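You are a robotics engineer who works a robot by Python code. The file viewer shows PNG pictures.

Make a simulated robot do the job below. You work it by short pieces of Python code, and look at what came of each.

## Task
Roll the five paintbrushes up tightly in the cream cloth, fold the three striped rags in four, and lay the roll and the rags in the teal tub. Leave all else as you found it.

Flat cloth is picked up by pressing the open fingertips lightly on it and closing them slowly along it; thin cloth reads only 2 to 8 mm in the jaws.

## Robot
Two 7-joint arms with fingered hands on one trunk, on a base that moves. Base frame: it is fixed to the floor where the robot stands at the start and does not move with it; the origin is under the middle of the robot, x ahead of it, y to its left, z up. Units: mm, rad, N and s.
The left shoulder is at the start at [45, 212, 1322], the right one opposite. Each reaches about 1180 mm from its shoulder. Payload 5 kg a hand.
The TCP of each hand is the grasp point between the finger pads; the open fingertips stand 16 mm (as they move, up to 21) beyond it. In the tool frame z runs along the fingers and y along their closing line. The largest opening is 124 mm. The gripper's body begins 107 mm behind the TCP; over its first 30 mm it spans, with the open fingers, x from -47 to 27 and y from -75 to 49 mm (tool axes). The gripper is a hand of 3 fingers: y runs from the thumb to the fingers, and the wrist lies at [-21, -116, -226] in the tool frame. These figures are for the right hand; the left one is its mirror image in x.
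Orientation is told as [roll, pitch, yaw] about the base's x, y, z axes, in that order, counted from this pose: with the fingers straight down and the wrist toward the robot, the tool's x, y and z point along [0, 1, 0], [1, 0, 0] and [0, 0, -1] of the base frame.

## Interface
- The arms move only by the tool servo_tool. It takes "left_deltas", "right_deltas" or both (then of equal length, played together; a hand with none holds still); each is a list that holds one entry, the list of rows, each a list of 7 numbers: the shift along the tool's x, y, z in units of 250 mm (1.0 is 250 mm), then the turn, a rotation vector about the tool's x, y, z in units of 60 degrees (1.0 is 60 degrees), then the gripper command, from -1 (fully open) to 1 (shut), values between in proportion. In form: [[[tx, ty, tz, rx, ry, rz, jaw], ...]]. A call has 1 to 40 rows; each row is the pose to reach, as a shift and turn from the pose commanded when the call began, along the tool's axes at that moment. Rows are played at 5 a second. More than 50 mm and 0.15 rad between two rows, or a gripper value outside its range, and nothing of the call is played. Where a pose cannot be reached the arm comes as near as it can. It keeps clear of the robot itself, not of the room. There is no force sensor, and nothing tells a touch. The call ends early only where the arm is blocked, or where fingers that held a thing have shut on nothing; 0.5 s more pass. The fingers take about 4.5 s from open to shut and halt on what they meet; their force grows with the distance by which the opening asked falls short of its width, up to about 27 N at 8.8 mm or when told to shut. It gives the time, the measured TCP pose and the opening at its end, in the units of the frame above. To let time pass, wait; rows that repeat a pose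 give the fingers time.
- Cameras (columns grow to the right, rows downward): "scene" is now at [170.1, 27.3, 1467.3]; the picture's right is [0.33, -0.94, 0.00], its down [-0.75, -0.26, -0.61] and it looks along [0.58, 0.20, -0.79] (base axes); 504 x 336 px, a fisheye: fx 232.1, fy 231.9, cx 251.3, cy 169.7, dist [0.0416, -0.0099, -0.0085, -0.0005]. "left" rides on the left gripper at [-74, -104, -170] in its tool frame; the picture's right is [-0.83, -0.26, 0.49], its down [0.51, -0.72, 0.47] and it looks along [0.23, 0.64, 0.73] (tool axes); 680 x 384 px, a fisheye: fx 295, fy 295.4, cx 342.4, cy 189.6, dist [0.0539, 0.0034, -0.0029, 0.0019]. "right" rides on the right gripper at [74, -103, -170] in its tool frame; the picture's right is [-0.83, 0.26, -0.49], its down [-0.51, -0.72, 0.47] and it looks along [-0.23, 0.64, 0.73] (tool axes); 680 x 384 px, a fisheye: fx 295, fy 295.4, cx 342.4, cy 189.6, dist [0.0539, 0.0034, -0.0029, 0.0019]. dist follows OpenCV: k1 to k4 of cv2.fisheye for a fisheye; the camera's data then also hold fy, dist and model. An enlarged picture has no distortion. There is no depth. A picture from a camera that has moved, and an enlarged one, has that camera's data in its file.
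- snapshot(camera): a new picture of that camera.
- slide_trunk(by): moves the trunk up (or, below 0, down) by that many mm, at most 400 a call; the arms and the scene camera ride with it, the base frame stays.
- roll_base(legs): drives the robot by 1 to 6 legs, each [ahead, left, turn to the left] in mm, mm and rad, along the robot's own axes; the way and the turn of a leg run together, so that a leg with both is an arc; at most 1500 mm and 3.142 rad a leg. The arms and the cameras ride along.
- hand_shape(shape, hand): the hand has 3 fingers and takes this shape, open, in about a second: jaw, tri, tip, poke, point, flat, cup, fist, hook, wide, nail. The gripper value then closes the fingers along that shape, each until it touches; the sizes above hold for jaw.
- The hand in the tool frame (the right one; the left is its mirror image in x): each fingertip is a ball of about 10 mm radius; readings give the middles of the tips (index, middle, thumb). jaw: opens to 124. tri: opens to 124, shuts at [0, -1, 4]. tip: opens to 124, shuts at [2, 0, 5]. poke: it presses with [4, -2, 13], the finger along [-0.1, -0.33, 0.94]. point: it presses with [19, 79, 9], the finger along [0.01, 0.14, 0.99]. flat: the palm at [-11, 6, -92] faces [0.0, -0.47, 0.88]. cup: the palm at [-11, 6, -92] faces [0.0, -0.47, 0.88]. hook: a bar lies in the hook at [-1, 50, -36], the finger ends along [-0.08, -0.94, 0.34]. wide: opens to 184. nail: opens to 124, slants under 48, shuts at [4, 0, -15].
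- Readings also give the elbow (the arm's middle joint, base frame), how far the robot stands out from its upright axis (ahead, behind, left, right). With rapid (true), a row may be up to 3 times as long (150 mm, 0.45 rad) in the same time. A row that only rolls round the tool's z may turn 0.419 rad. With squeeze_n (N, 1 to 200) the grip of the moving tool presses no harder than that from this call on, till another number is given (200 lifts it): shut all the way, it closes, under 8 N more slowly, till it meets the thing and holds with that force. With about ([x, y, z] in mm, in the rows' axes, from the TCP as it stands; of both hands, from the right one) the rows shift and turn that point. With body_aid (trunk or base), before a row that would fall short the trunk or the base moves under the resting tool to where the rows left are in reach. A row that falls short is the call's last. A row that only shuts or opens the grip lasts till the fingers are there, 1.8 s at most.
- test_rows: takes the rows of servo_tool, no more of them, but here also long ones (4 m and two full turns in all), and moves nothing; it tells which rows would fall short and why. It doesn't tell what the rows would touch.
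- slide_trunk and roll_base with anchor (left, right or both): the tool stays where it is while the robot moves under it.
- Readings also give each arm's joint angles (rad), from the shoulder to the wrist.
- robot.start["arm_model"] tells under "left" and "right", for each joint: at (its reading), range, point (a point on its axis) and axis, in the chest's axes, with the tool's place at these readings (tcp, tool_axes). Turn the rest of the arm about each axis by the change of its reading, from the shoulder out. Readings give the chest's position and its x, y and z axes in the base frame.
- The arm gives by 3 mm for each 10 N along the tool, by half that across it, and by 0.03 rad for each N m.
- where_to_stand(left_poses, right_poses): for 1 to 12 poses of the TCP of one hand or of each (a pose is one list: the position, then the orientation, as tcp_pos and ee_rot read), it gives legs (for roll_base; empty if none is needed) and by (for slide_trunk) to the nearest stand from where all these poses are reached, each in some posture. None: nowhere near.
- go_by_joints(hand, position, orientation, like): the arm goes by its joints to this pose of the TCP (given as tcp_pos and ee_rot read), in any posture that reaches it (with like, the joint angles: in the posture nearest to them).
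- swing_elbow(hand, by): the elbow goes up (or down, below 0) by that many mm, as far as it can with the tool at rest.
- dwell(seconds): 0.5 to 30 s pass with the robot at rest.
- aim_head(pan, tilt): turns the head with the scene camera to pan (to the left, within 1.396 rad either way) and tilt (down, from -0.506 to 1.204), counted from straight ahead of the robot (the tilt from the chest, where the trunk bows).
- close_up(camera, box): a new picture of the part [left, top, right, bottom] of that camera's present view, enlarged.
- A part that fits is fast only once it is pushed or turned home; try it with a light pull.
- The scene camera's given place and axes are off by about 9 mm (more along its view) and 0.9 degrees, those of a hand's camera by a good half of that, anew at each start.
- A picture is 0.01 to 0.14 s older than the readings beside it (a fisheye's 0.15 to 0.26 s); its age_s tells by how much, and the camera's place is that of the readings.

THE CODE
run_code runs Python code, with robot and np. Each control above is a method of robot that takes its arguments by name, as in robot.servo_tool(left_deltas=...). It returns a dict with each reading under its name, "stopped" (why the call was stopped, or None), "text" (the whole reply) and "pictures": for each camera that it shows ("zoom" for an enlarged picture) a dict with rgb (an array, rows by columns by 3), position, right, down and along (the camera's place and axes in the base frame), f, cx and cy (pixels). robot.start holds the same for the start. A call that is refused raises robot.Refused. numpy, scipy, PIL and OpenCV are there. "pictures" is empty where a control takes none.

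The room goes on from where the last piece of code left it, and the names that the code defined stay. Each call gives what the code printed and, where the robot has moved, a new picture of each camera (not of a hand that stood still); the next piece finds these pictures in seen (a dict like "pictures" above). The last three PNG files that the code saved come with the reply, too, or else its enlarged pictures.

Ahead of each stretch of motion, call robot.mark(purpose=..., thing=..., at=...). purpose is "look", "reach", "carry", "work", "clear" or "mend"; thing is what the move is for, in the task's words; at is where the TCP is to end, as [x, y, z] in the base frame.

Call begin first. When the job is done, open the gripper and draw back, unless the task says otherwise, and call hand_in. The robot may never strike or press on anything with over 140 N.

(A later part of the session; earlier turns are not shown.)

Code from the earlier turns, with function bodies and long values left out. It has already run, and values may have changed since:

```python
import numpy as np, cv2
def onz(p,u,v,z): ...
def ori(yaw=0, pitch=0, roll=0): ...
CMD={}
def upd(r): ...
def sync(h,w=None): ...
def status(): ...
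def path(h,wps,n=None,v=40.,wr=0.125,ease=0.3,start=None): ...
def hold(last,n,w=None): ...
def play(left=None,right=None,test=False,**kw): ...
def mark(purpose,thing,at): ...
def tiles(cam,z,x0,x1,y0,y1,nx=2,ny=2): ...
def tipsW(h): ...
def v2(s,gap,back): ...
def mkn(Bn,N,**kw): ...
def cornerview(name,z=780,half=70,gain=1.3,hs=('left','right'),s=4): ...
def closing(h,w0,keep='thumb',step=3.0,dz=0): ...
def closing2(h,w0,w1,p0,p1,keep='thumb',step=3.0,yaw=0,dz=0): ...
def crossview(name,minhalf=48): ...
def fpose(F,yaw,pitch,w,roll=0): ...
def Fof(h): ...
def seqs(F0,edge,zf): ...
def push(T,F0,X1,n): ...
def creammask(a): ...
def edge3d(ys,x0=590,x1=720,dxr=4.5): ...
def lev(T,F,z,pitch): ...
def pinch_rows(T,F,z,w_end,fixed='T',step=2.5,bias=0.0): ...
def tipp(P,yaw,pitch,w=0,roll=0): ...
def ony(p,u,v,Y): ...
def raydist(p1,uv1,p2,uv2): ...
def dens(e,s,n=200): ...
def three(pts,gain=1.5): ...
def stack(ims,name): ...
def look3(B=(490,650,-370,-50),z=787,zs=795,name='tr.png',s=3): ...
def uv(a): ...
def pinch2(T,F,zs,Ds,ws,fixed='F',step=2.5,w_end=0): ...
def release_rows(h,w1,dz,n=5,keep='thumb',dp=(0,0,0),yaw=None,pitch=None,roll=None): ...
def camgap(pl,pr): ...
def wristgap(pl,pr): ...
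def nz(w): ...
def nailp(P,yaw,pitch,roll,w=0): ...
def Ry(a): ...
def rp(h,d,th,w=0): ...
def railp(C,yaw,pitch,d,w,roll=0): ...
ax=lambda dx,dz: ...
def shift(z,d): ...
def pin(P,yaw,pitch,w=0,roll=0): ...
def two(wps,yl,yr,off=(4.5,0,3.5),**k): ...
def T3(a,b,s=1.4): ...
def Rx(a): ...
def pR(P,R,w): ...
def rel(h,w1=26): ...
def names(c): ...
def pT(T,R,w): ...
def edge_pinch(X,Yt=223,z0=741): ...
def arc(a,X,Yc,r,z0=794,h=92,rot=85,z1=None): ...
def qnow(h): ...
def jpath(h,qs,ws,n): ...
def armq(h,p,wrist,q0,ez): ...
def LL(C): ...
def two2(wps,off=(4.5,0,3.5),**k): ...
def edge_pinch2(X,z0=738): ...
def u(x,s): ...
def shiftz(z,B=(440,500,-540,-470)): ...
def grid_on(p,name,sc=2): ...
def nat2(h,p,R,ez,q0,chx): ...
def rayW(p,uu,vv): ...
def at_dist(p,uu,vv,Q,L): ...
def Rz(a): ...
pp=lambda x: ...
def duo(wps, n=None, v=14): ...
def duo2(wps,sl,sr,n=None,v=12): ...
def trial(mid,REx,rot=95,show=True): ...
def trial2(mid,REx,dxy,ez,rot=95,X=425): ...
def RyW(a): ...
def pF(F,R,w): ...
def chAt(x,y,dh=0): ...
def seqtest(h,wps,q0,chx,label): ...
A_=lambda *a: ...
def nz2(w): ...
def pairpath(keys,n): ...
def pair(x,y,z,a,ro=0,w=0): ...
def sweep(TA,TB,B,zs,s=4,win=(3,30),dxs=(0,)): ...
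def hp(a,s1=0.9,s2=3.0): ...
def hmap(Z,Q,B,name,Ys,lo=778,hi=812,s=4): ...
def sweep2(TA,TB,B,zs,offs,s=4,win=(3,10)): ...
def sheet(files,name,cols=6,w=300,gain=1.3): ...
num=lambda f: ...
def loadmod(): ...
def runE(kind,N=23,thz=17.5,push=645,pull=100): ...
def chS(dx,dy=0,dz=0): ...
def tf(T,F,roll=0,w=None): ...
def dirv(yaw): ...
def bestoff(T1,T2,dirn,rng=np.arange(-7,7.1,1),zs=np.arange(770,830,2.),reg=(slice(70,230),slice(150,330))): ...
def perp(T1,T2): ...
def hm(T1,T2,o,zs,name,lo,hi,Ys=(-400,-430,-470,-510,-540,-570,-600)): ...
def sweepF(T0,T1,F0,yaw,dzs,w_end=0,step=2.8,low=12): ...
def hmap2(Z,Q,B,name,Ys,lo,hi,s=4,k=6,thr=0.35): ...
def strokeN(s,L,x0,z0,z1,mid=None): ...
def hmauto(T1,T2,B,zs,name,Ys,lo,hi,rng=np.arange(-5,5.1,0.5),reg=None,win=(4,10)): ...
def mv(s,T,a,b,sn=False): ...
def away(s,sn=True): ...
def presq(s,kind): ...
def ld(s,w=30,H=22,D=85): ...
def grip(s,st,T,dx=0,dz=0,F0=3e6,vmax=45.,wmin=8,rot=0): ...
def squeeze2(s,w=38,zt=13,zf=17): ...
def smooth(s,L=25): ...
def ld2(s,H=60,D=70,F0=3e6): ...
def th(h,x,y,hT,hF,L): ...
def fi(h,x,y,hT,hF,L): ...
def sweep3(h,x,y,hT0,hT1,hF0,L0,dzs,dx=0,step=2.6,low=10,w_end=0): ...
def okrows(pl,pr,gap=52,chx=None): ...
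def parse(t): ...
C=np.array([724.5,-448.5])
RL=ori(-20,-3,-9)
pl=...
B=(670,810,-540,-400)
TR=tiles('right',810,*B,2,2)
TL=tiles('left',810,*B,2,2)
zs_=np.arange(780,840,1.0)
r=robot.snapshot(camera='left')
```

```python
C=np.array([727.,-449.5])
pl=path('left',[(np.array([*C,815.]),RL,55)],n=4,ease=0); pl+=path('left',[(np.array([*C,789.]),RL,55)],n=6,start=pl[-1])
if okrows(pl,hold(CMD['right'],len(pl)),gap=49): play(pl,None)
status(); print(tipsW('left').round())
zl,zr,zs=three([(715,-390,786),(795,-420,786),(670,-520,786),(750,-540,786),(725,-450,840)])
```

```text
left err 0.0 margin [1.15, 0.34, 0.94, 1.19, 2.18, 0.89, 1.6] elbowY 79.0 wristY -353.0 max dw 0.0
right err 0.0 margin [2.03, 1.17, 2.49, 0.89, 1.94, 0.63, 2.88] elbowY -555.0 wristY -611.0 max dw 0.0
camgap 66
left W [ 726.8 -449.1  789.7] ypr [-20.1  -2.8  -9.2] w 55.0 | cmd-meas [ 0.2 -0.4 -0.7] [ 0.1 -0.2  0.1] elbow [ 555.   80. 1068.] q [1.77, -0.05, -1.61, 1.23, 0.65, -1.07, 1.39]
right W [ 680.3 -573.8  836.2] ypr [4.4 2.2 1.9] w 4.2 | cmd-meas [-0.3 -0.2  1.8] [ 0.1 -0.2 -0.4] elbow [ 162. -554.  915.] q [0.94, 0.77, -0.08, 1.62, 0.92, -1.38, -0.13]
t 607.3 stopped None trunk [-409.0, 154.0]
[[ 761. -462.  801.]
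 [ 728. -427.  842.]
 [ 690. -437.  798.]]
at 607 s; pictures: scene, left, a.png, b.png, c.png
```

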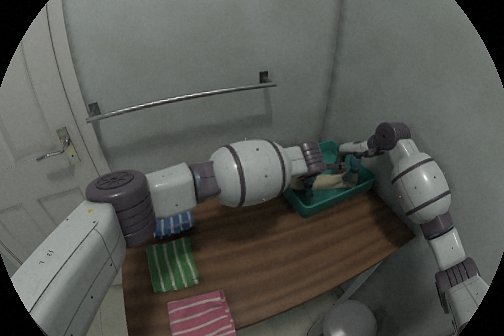

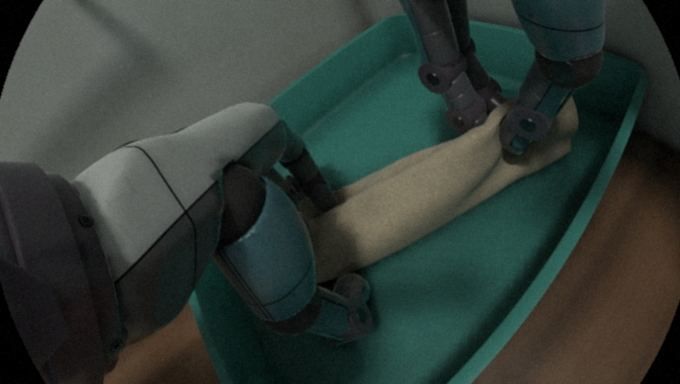

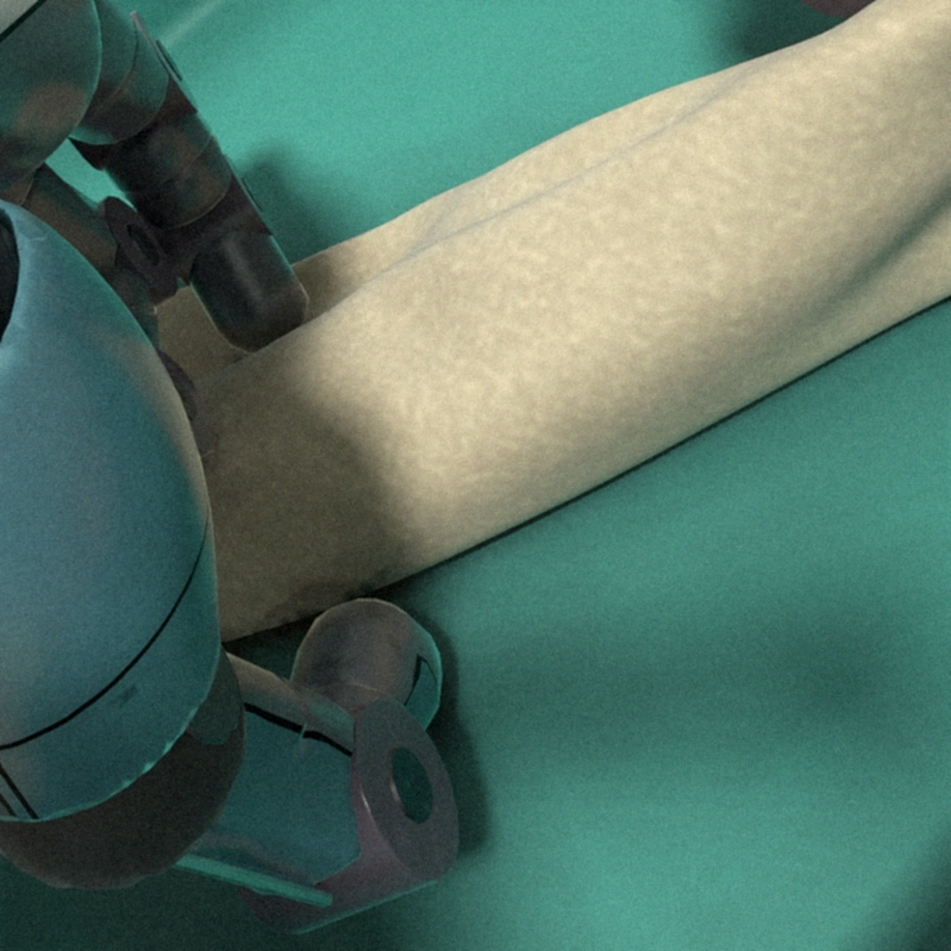

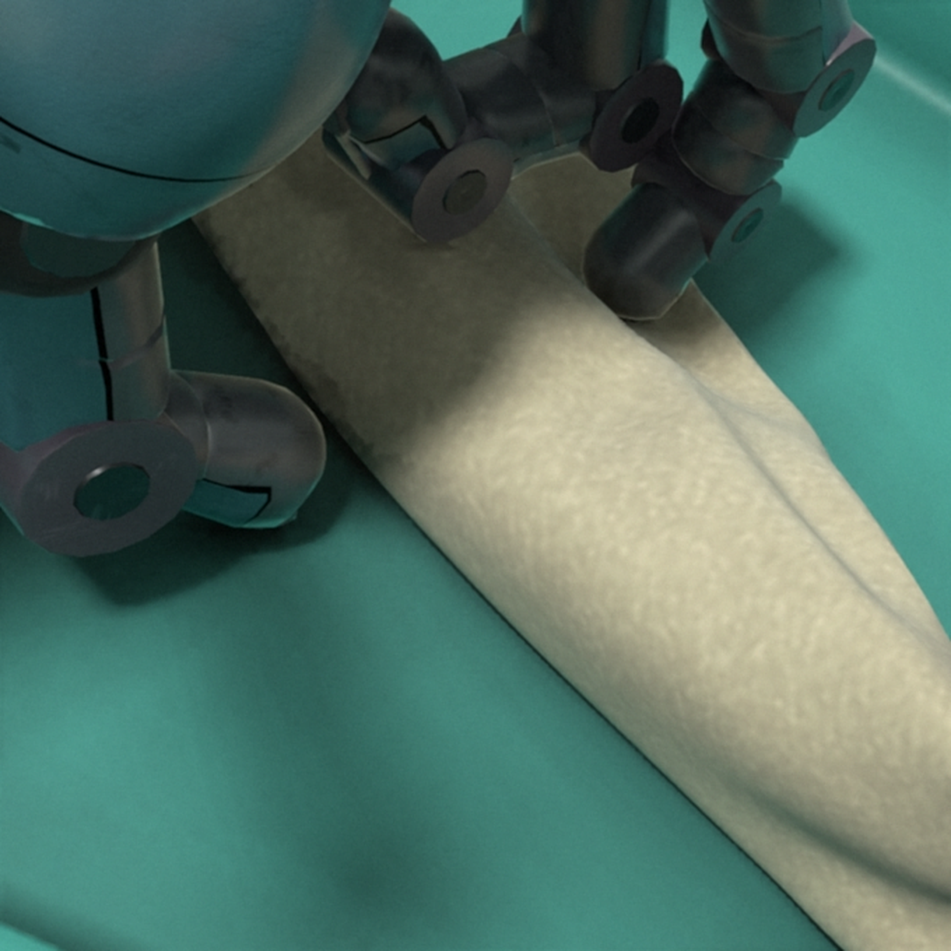

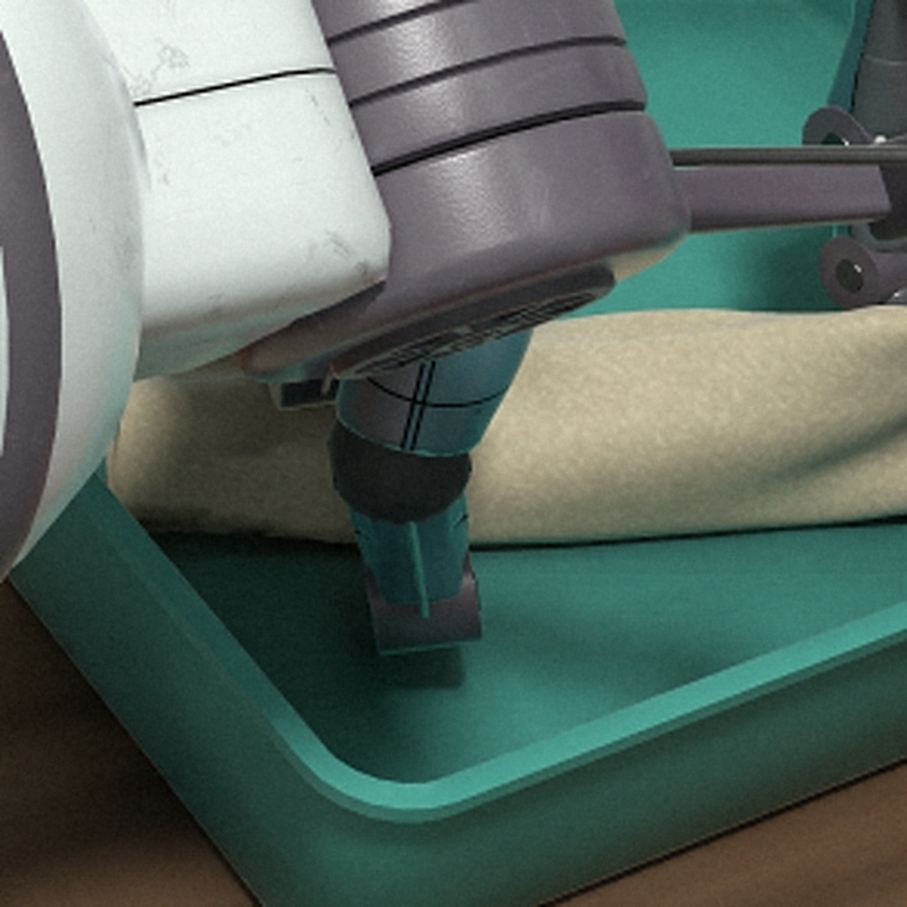

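```python
nv=dirv(-20)
p0=CMD['left'][0].copy(); pl=[]
for w in np.arange(52,17,-3.):
    f=min((55-w)/27,1)
    z=np.interp(w,[28,40,50,55],[782,782.3,784.8,789])
    pl.append([np.array([*(p0[:2]+nv[:2]*4*f),z]),ori(-20,-3+2*f,-9),w])
pl+=hold(pl[-1],2)
if okrows(pl,hold(CMD['right'],len(pl)),gap=49): play(pl,None,squeeze_n=7)
status(); print(tipsW('left').round())
zl,zr,zs=three([(715,-390,786),(795,-420,786),(650,-600,786),(730,-620,786),(725,-450,840)])
```

```text
left err 0.0 margin [1.2, 0.33, 0.95, 1.15, 2.18, 0.94, 1.62] elbowY 72.0 wristY -357.0 max dw 3.0
right err 0.0 margin [2.03, 1.17, 2.49, 0.89, 1.94, 0.63, 2.88] elbowY -554.0 wristY -611.0 max dw 0.0
camgap 83
left W [ 730.9 -450.6  783.4] ypr [-20.1  -1.1  -9.2] w 30.4 | cmd-meas [-0.1 -0.3 -1.4] [0.2 0.  0.1] elbow [ 553.   73. 1068.] q [1.77, -0.07, -1.61, 1.19, 0.69, -1.06, 1.35]
right W [ 680.2 -573.8  836.2] ypr [4.4 2.2 1.9] w 4.2 | cmd-meas [-0.2 -0.2  1.8] [ 0.1 -0.2 -0.4] elbow [ 162. -554.  915.] q [0.94, 0.77, -0.08, 1.62, 0.92, -1.38, -0.13]
t 610.3 stopped None trunk [-409.0, 154.0]
[[ 753. -462.  800.]
 [ 735. -426.  852.]
 [ 706. -442.  800.]]
at 610 s; pictures: scene, left, a.png, b.png, c.png
```

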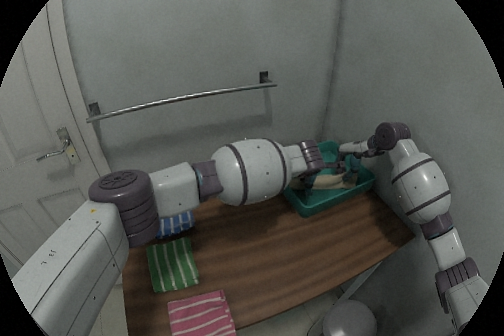

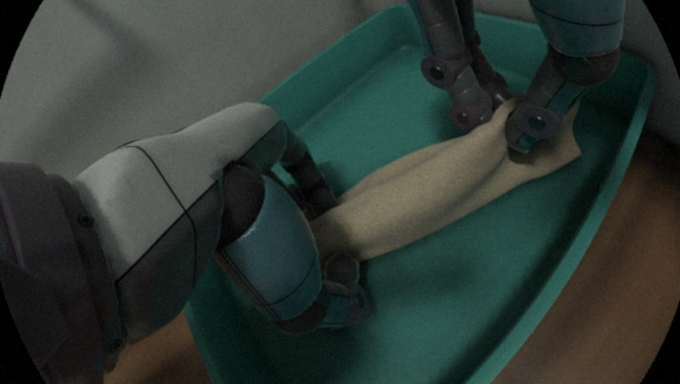

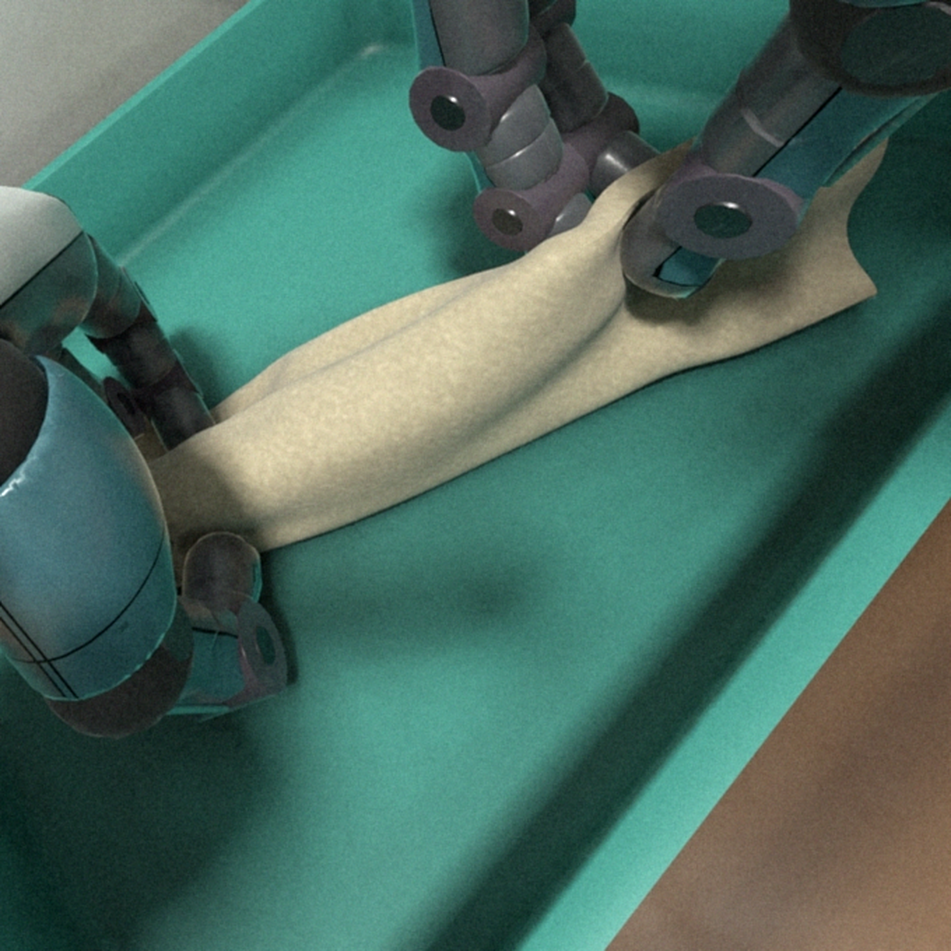

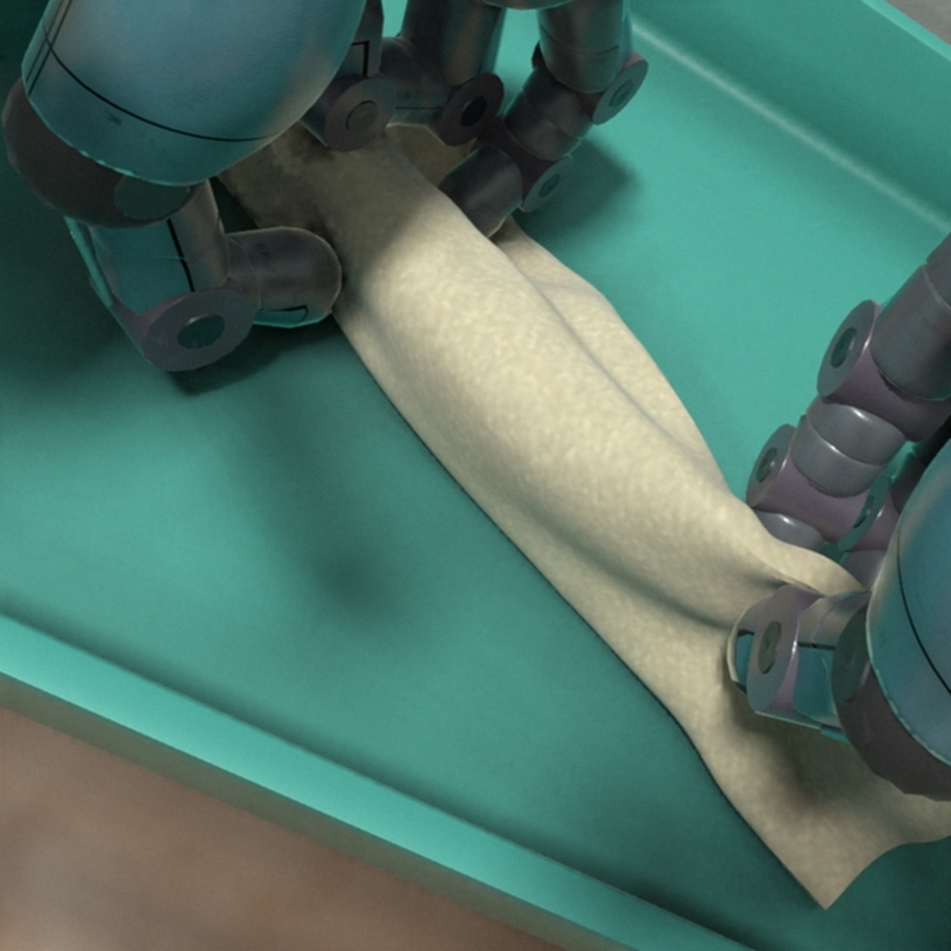

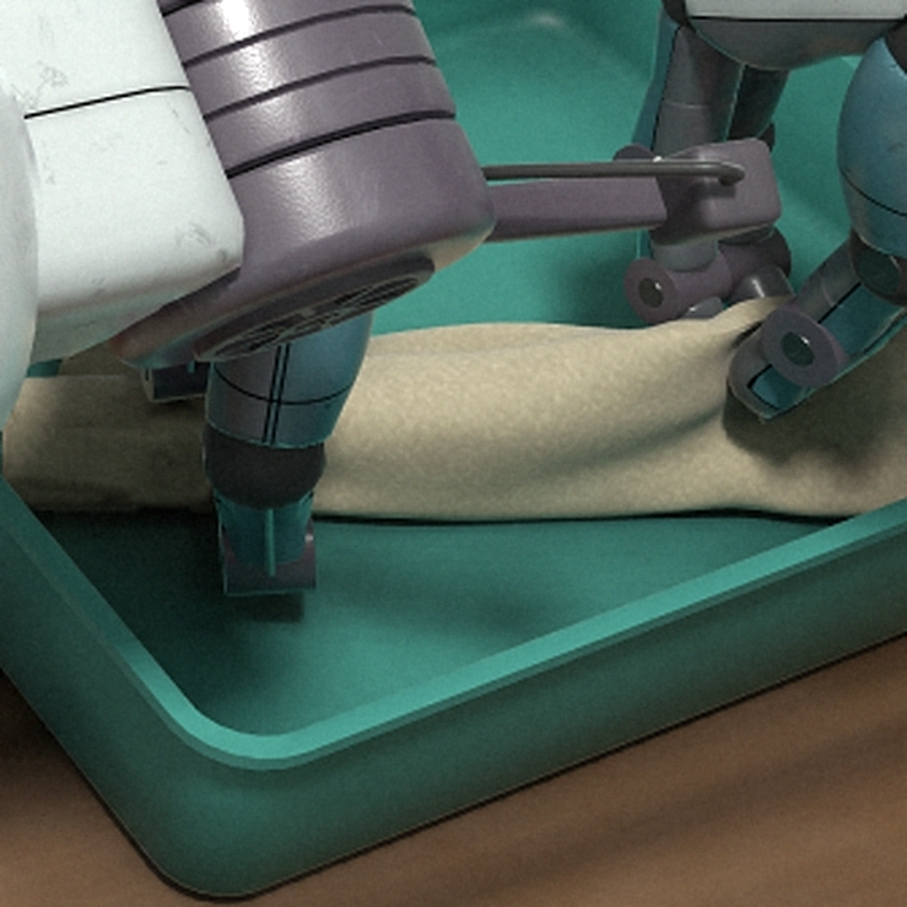

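```python
pr=path('right',[(np.array([700,-577,836.]),ori(1,2,2),0),(np.array([722,-577,829.]),ori(-2,2,2),0)],n=7)
if okrows(hold(CMD['left'],len(pr)),pr,gap=49):
    mark('work','cream cloth',pr[-1][0]); play(None,pr,squeeze_n=200)
status(); print(tipsW('right').round())
zl,zr,zs=three([(700,-440,786),(780,-460,786),(650,-630,786),(750,-650,786),(725,-550,840)])
```

```text
left err 0.0 margin [1.2, 0.33, 0.95, 1.15, 2.17, 0.95, 1.65] elbowY 72.0 wristY -357.0 max dw 0.0
right err 0.1 margin [1.95, 1.11, 2.43, 0.9, 1.95, 0.63, 2.89] elbowY -553.0 wristY -610.0 max dw 0.0
camgap 67
left W [ 730.9 -450.4  783.7] ypr [-20.1  -1.2  -9.2] w 29.7 | cmd-meas [-0.2 -0.5 -1.7] [0.3 0.1 0.1] elbow [ 552.   73. 1069.] q [1.77, -0.07, -1.61, 1.19, 0.69, -1.06, 1.36]
right W [ 722.1 -576.6  826.8] ypr [-1.9  1.8  1.9] w 4.2 | cmd-meas [-0.1 -0.4  2.2] [ 0.1  0.2 -0.1] elbow [ 198. -538.  912.] q [1.01, 0.71, -0.13, 1.53, 0.81, -1.35, -0.04]
t 612.1 stopped None trunk [-409.0, 154.0]
[[ 733. -568.  823.]
 [ 729. -593.  823.]
 [ 714. -576.  825.]]
at 613 s; pictures: scene, right, a.png, b.png, c.png
```

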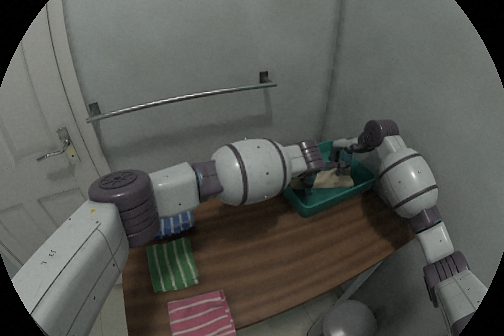

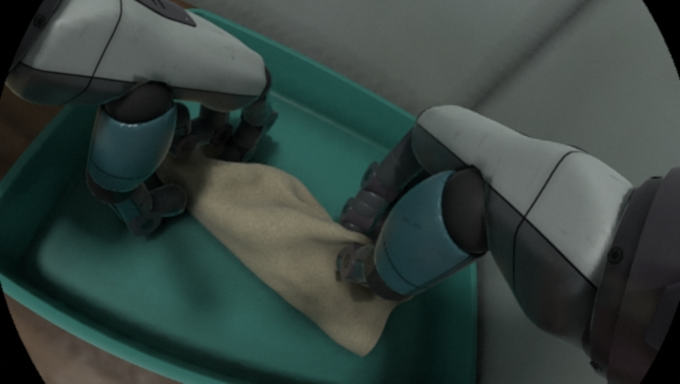

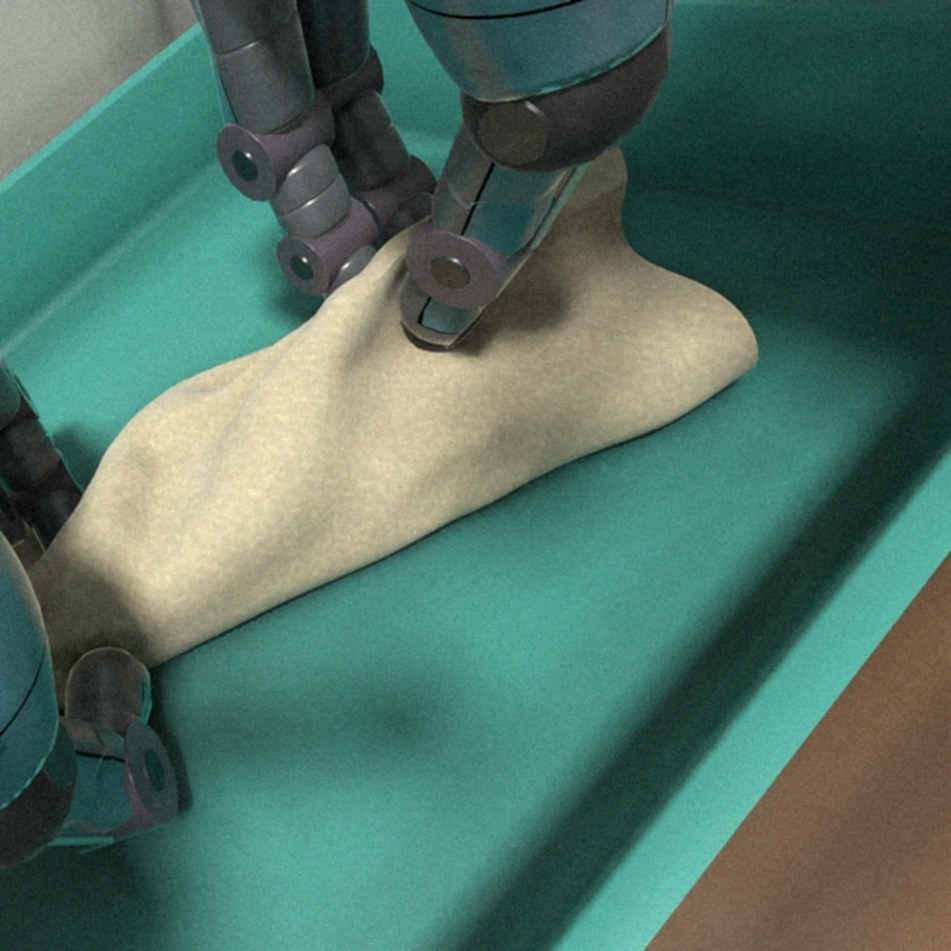

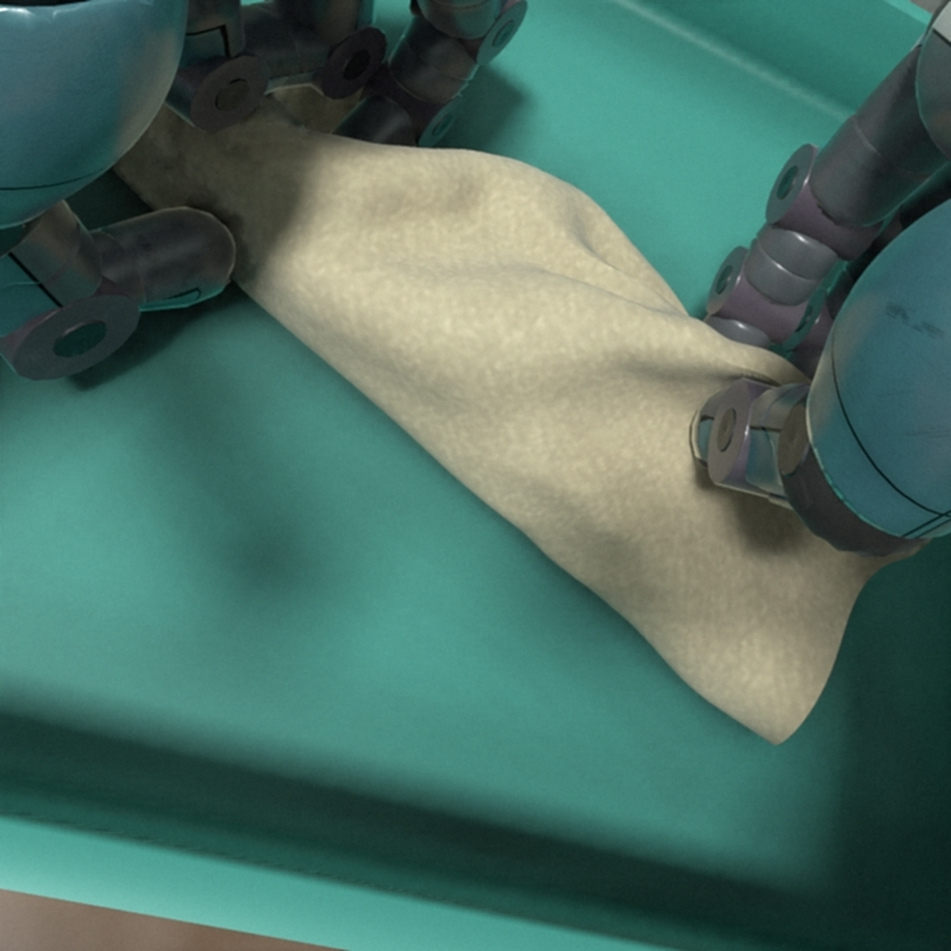

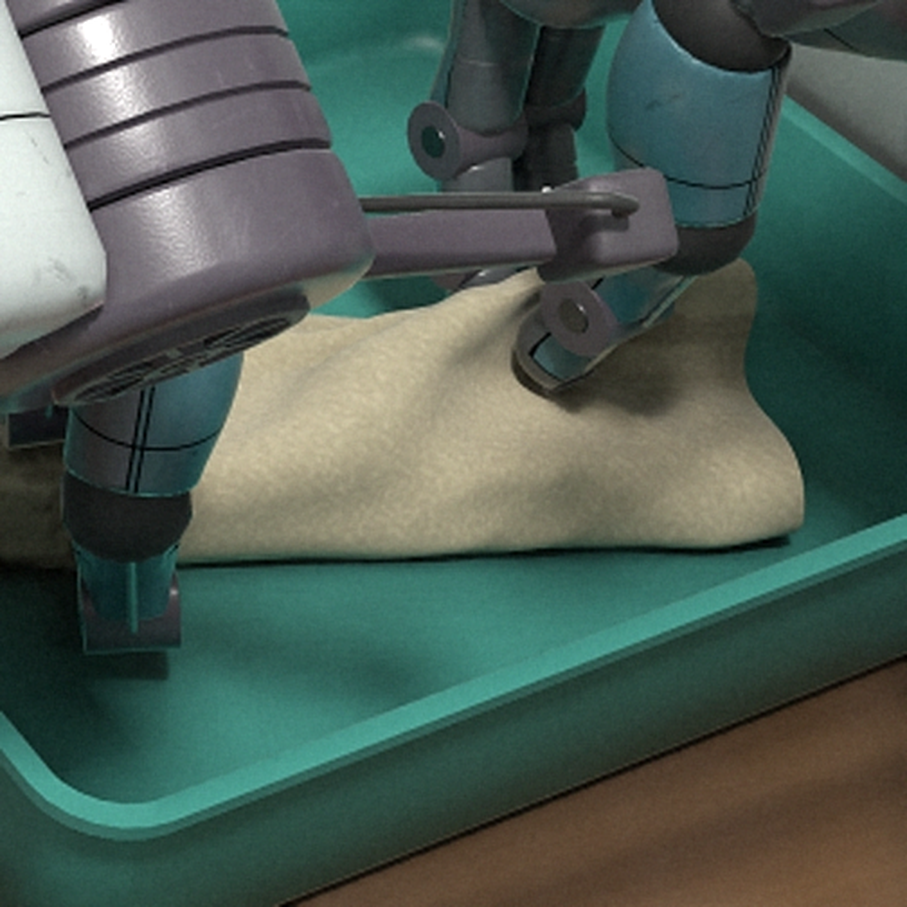

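```python
print([onz(zr,u(a,1.4),u(b,1.4),791).round()[:2].tolist() for a,b in [(240,290),(400,430),(540,545),(680,675),(778,743)]])
print([onz(zl,u(a,1.4),u(b,1.4),791).round()[:2].tolist() for a,b in [(152,667),(350,572),(550,470),(660,428),(757,365)]])
B=(650,790,-650,-450)
TR=tiles('right',810,*B,2,2); TL=tiles('left',810,*B,2,2)
Z2,Q2=hmauto(TR,TL,B,np.arange(780,840,1.0),'b.png',[-480,-510,-540,-570,-600],780,840)
```

```text
[[710.0, -457.0], [695.0, -505.0], [683.0, -548.0], [667.0, -592.0], [661.0, -621.0]]
[[708.0, -455.0], [690.0, -510.0], [674.0, -564.0], [663.0, -588.0], [658.0, -617.0]]
offset -1.0 0.57
at 617 s; pictures: b.png
```

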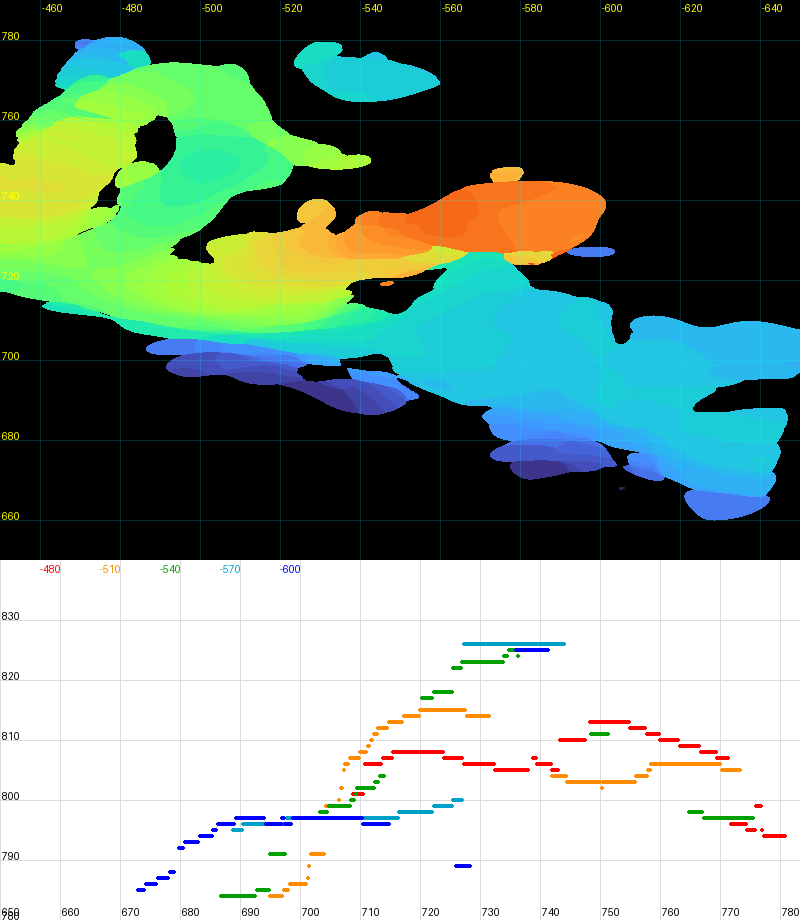

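```python
pr=path('right',[(np.array([745,-576,820.]),ori(-2,2,2),0),(np.array([762,-574,813.]),ori(-2,2,2),0)],n=7)
if okrows(hold(CMD['left'],len(pr)),pr,gap=49):
    mark('work','cream cloth',pr[-1][0]); play(None,pr)
status(); print(tipsW('right').round())
zl,zr,zs=three([(700,-440,786),(780,-460,786),(660,-630,786),(790,-650,786),(725,-550,840)])
```

```text
left err 0.0 margin [1.2, 0.33, 0.95, 1.15, 2.17, 0.95, 1.65] elbowY 72.0 wristY -357.0 max dw 0.0
right err 0.1 margin [1.87, 1.06, 2.38, 0.99, 2.05, 0.66, 2.93] elbowY -538.0 wristY -602.0 max dw 0.0
camgap 67
left W [ 730.6 -450.   784. ] ypr [-19.9  -1.1  -9.2] w 25.6 | cmd-meas [ 0.1 -0.9 -2. ] [ 0.2  0.  -0.1] elbow [ 552.   73. 1069.] q [1.77, -0.07, -1.61, 1.19, 0.69, -1.06, 1.36]
right W [ 761.9 -573.6  812.7] ypr [-1.9  1.8  1.9] w 2.9 | cmd-meas [ 0.1 -0.4  0.3] [ 0.1  0.2 -0.1] elbow [ 235. -524.  916.] q [1.1, 0.66, -0.18, 1.41, 0.78, -1.31, -0.08]
t 618.7 stopped None trunk [-409.0, 154.0]
[[ 773. -566.  808.]
 [ 769. -590.  809.]
 [ 755. -574.  811.]]
at 619 s; pictures: scene, right, left, a.png, b.png, c.png
```

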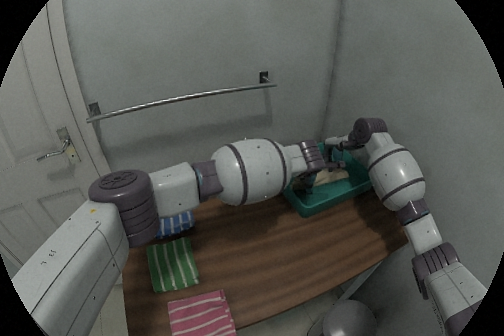

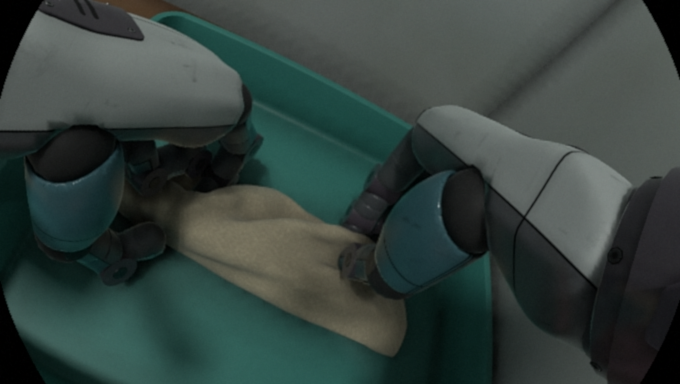

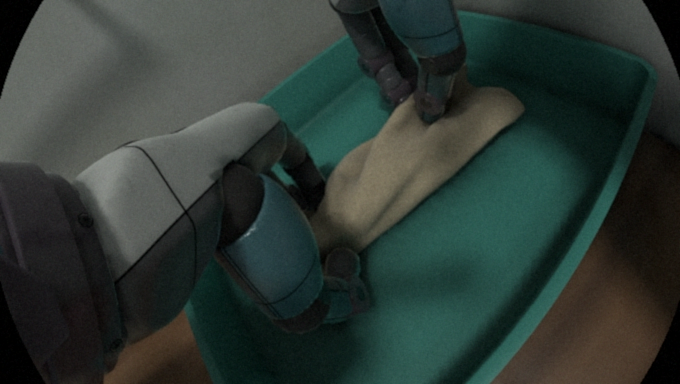

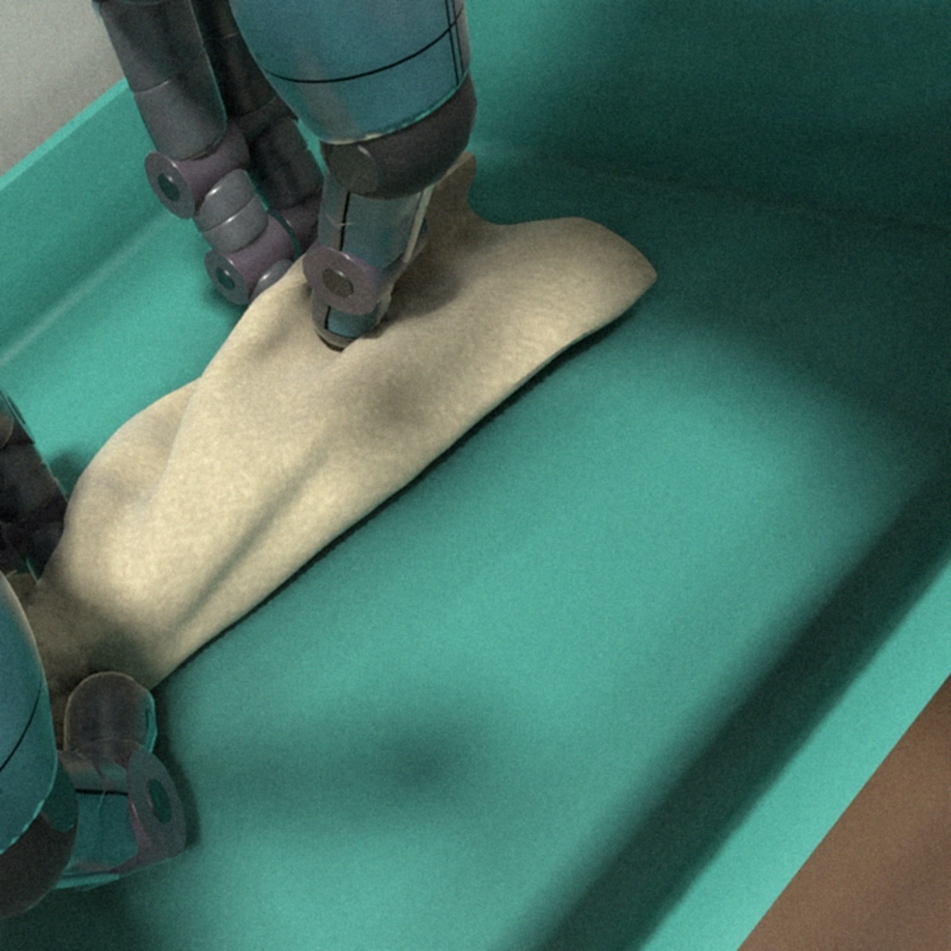

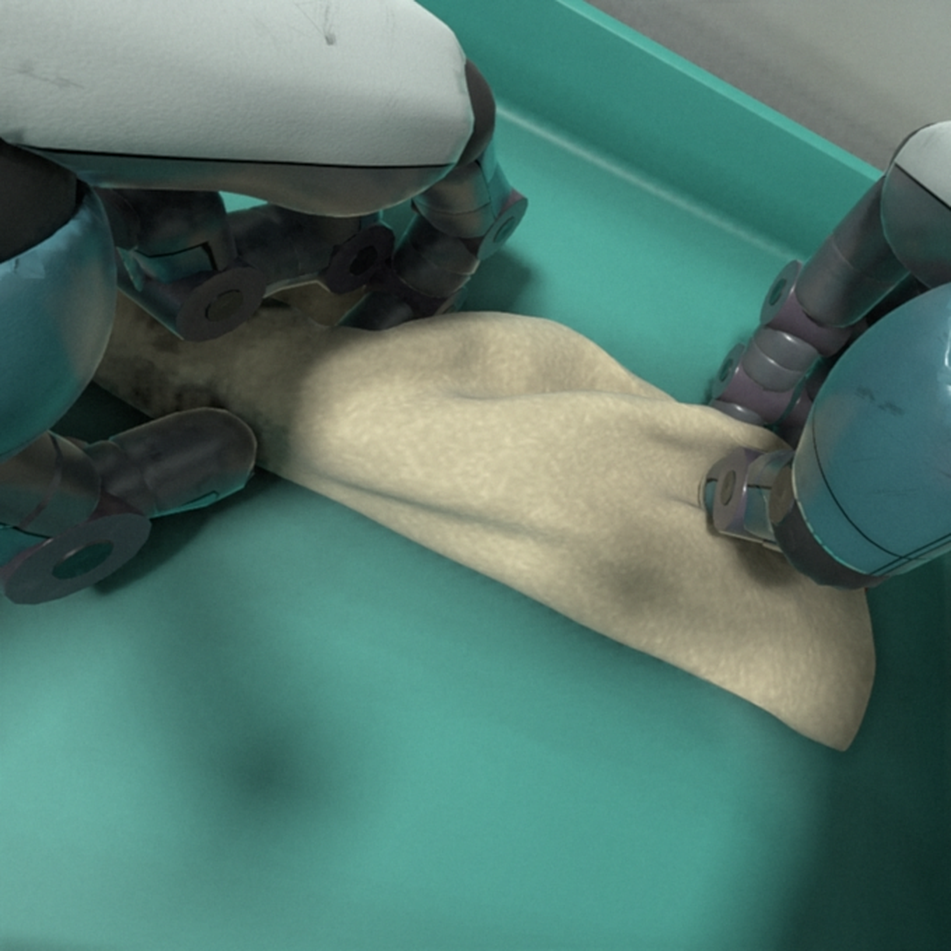

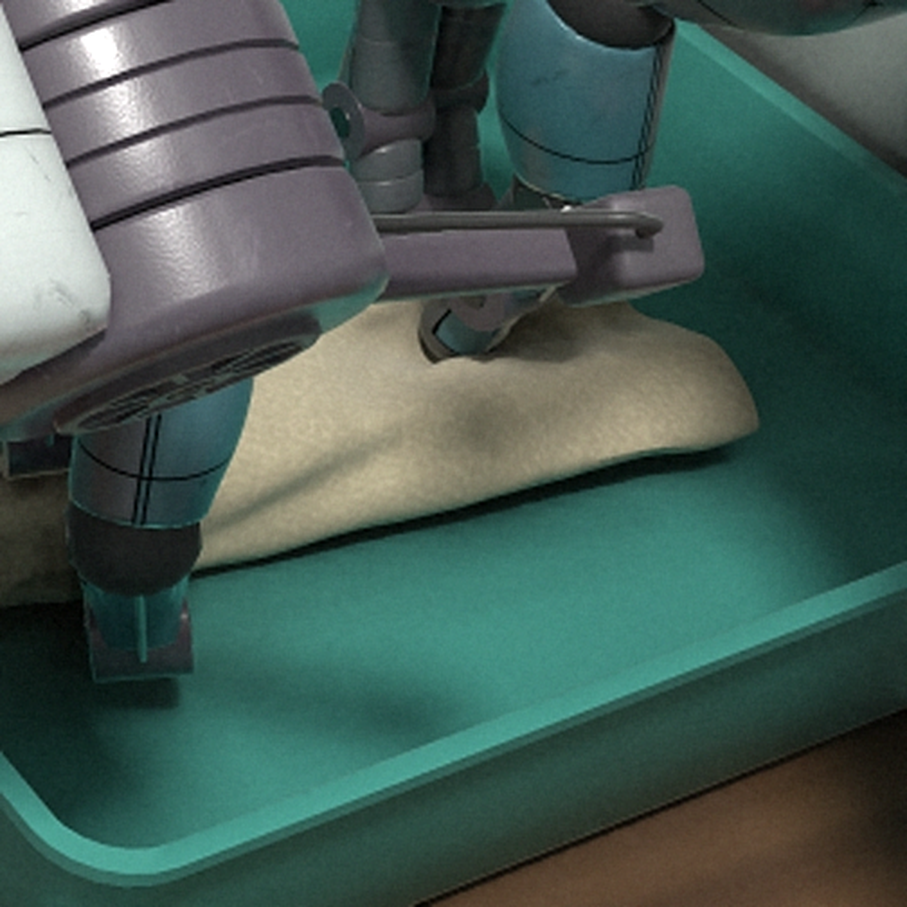

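```python
print([onz(zr,u(a,1.4),u(b,1.4),794).round()[:2].tolist() for a,b in [(258,468),(450,557),(620,643),(760,710),(843,750)]])
print([onz(zl,u(a,1.4),u(b,1.4),794).round()[:2].tolist() for a,b in [(152,685),(300,563),(450,442),(590,330),(656,275)]])
B=(680,810,-650,-450)
TR=tiles('right',810,*B,1,2); TL=tiles('left',810,*B,1,2)
Z2,Q2=hmauto(TR,TL,B,np.arange(780,835,1.5),'b.png',[-480,-510,-540,-570,-600,-620],780,840,rng=np.arange(-3,3.1,1))
```

```text
[[715.0, -457.0], [713.0, -508.0], [709.0, -558.0], [706.0, -604.0], [704.0, -633.0]]
[[712.0, -458.0], [710.0, -506.0], [707.0, -557.0], [704.0, -606.0], [703.0, -631.0]]
offset 1.0 0.42
at 623 s; pictures: b.png
```

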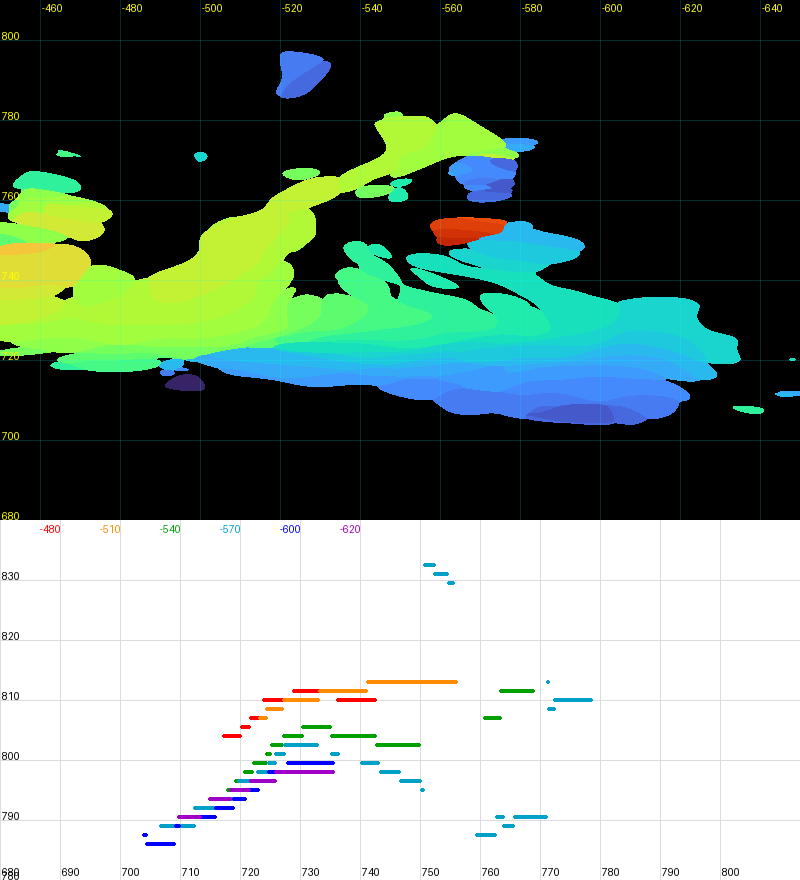

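```python
CR=np.array([727.,-580.]); RR=ori(-3,-2,3)
pr=release_rows('right',20,6,n=4,keep='thumb')
pr+=path('right',[(pr[-1][0]+[0,0,18],pr[-1][1],32),(np.array([*CR,852.]),RR,55)],n=7,start=pr[-1])
if okrows(hold(CMD['left'],len(pr)),pr,gap=49):
    mark('reach','roll of paintbrushes',[*CR,785]); play(None,pr)
    r=robot.hand_shape(shape='nail',hand='right'); upd(r); sync('right',116)
    pr=path('right',[(np.array([*CR,826.]),RR,50)],n=13,ease=0)
    if okrows(hold(CMD['left'],len(pr)),pr,gap=49): play(None,pr)
status(); print(tipsW('right').round())
zl,zr,zs=three([(700,-440,786),(780,-460,786),(680,-630,786),(800,-650,786),(725,-550,840)])
```

```text
left err 0.0 margin [1.2, 0.33, 0.95, 1.14, 2.17, 0.95, 1.65] elbowY 72.0 wristY -357.0 max dw 0.0
right err 0.2 margin [1.82, 1.05, 2.37, 0.95, 2.04, 0.67, 2.92] elbowY -540.0 wristY -606.0 max dw 7.2
camgap 78
left err 0.0 margin [1.2, 0.33, 0.95, 1.15, 2.17, 0.95, 1.65] elbowY 72.0 wristY -357.0 max dw 0.0
right err 0.0 margin [1.96, 1.11, 2.47, 0.96, 2.03, 0.69, 2.96] elbowY -540.0 wristY -607.0 max dw 5.1
camgap 63
left W [ 730.6 -450.1  784.2] ypr [-20.1  -1.1  -9.1] w 18.8 | cmd-meas [ 0.2 -0.8 -2.2] [0.1 0.  0.1] elbow [ 553.   74. 1069.] q [1.77, -0.07, -1.61, 1.19, 0.69, -1.06, 1.35]
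right W [ 726.8 -578.8  825.4] ypr [-3.1 -2.   2.9] w 47.1 | cmd-meas [ 0.2 -1.2  0.6] [0.1 0.  0.1] elbow [ 188. -535.  904.] q [0.98, 0.71, -0.1, 1.54, 0.81, -1.28, -0.04]
t 630.5 stopped None trunk [-409.0, 154.0]
[[ 757. -579.  841.]
 [ 720. -595.  883.]
 [ 692. -576.  836.]]
at 631 s; pictures: scene, right, left, a.png, b.png, c.png
```

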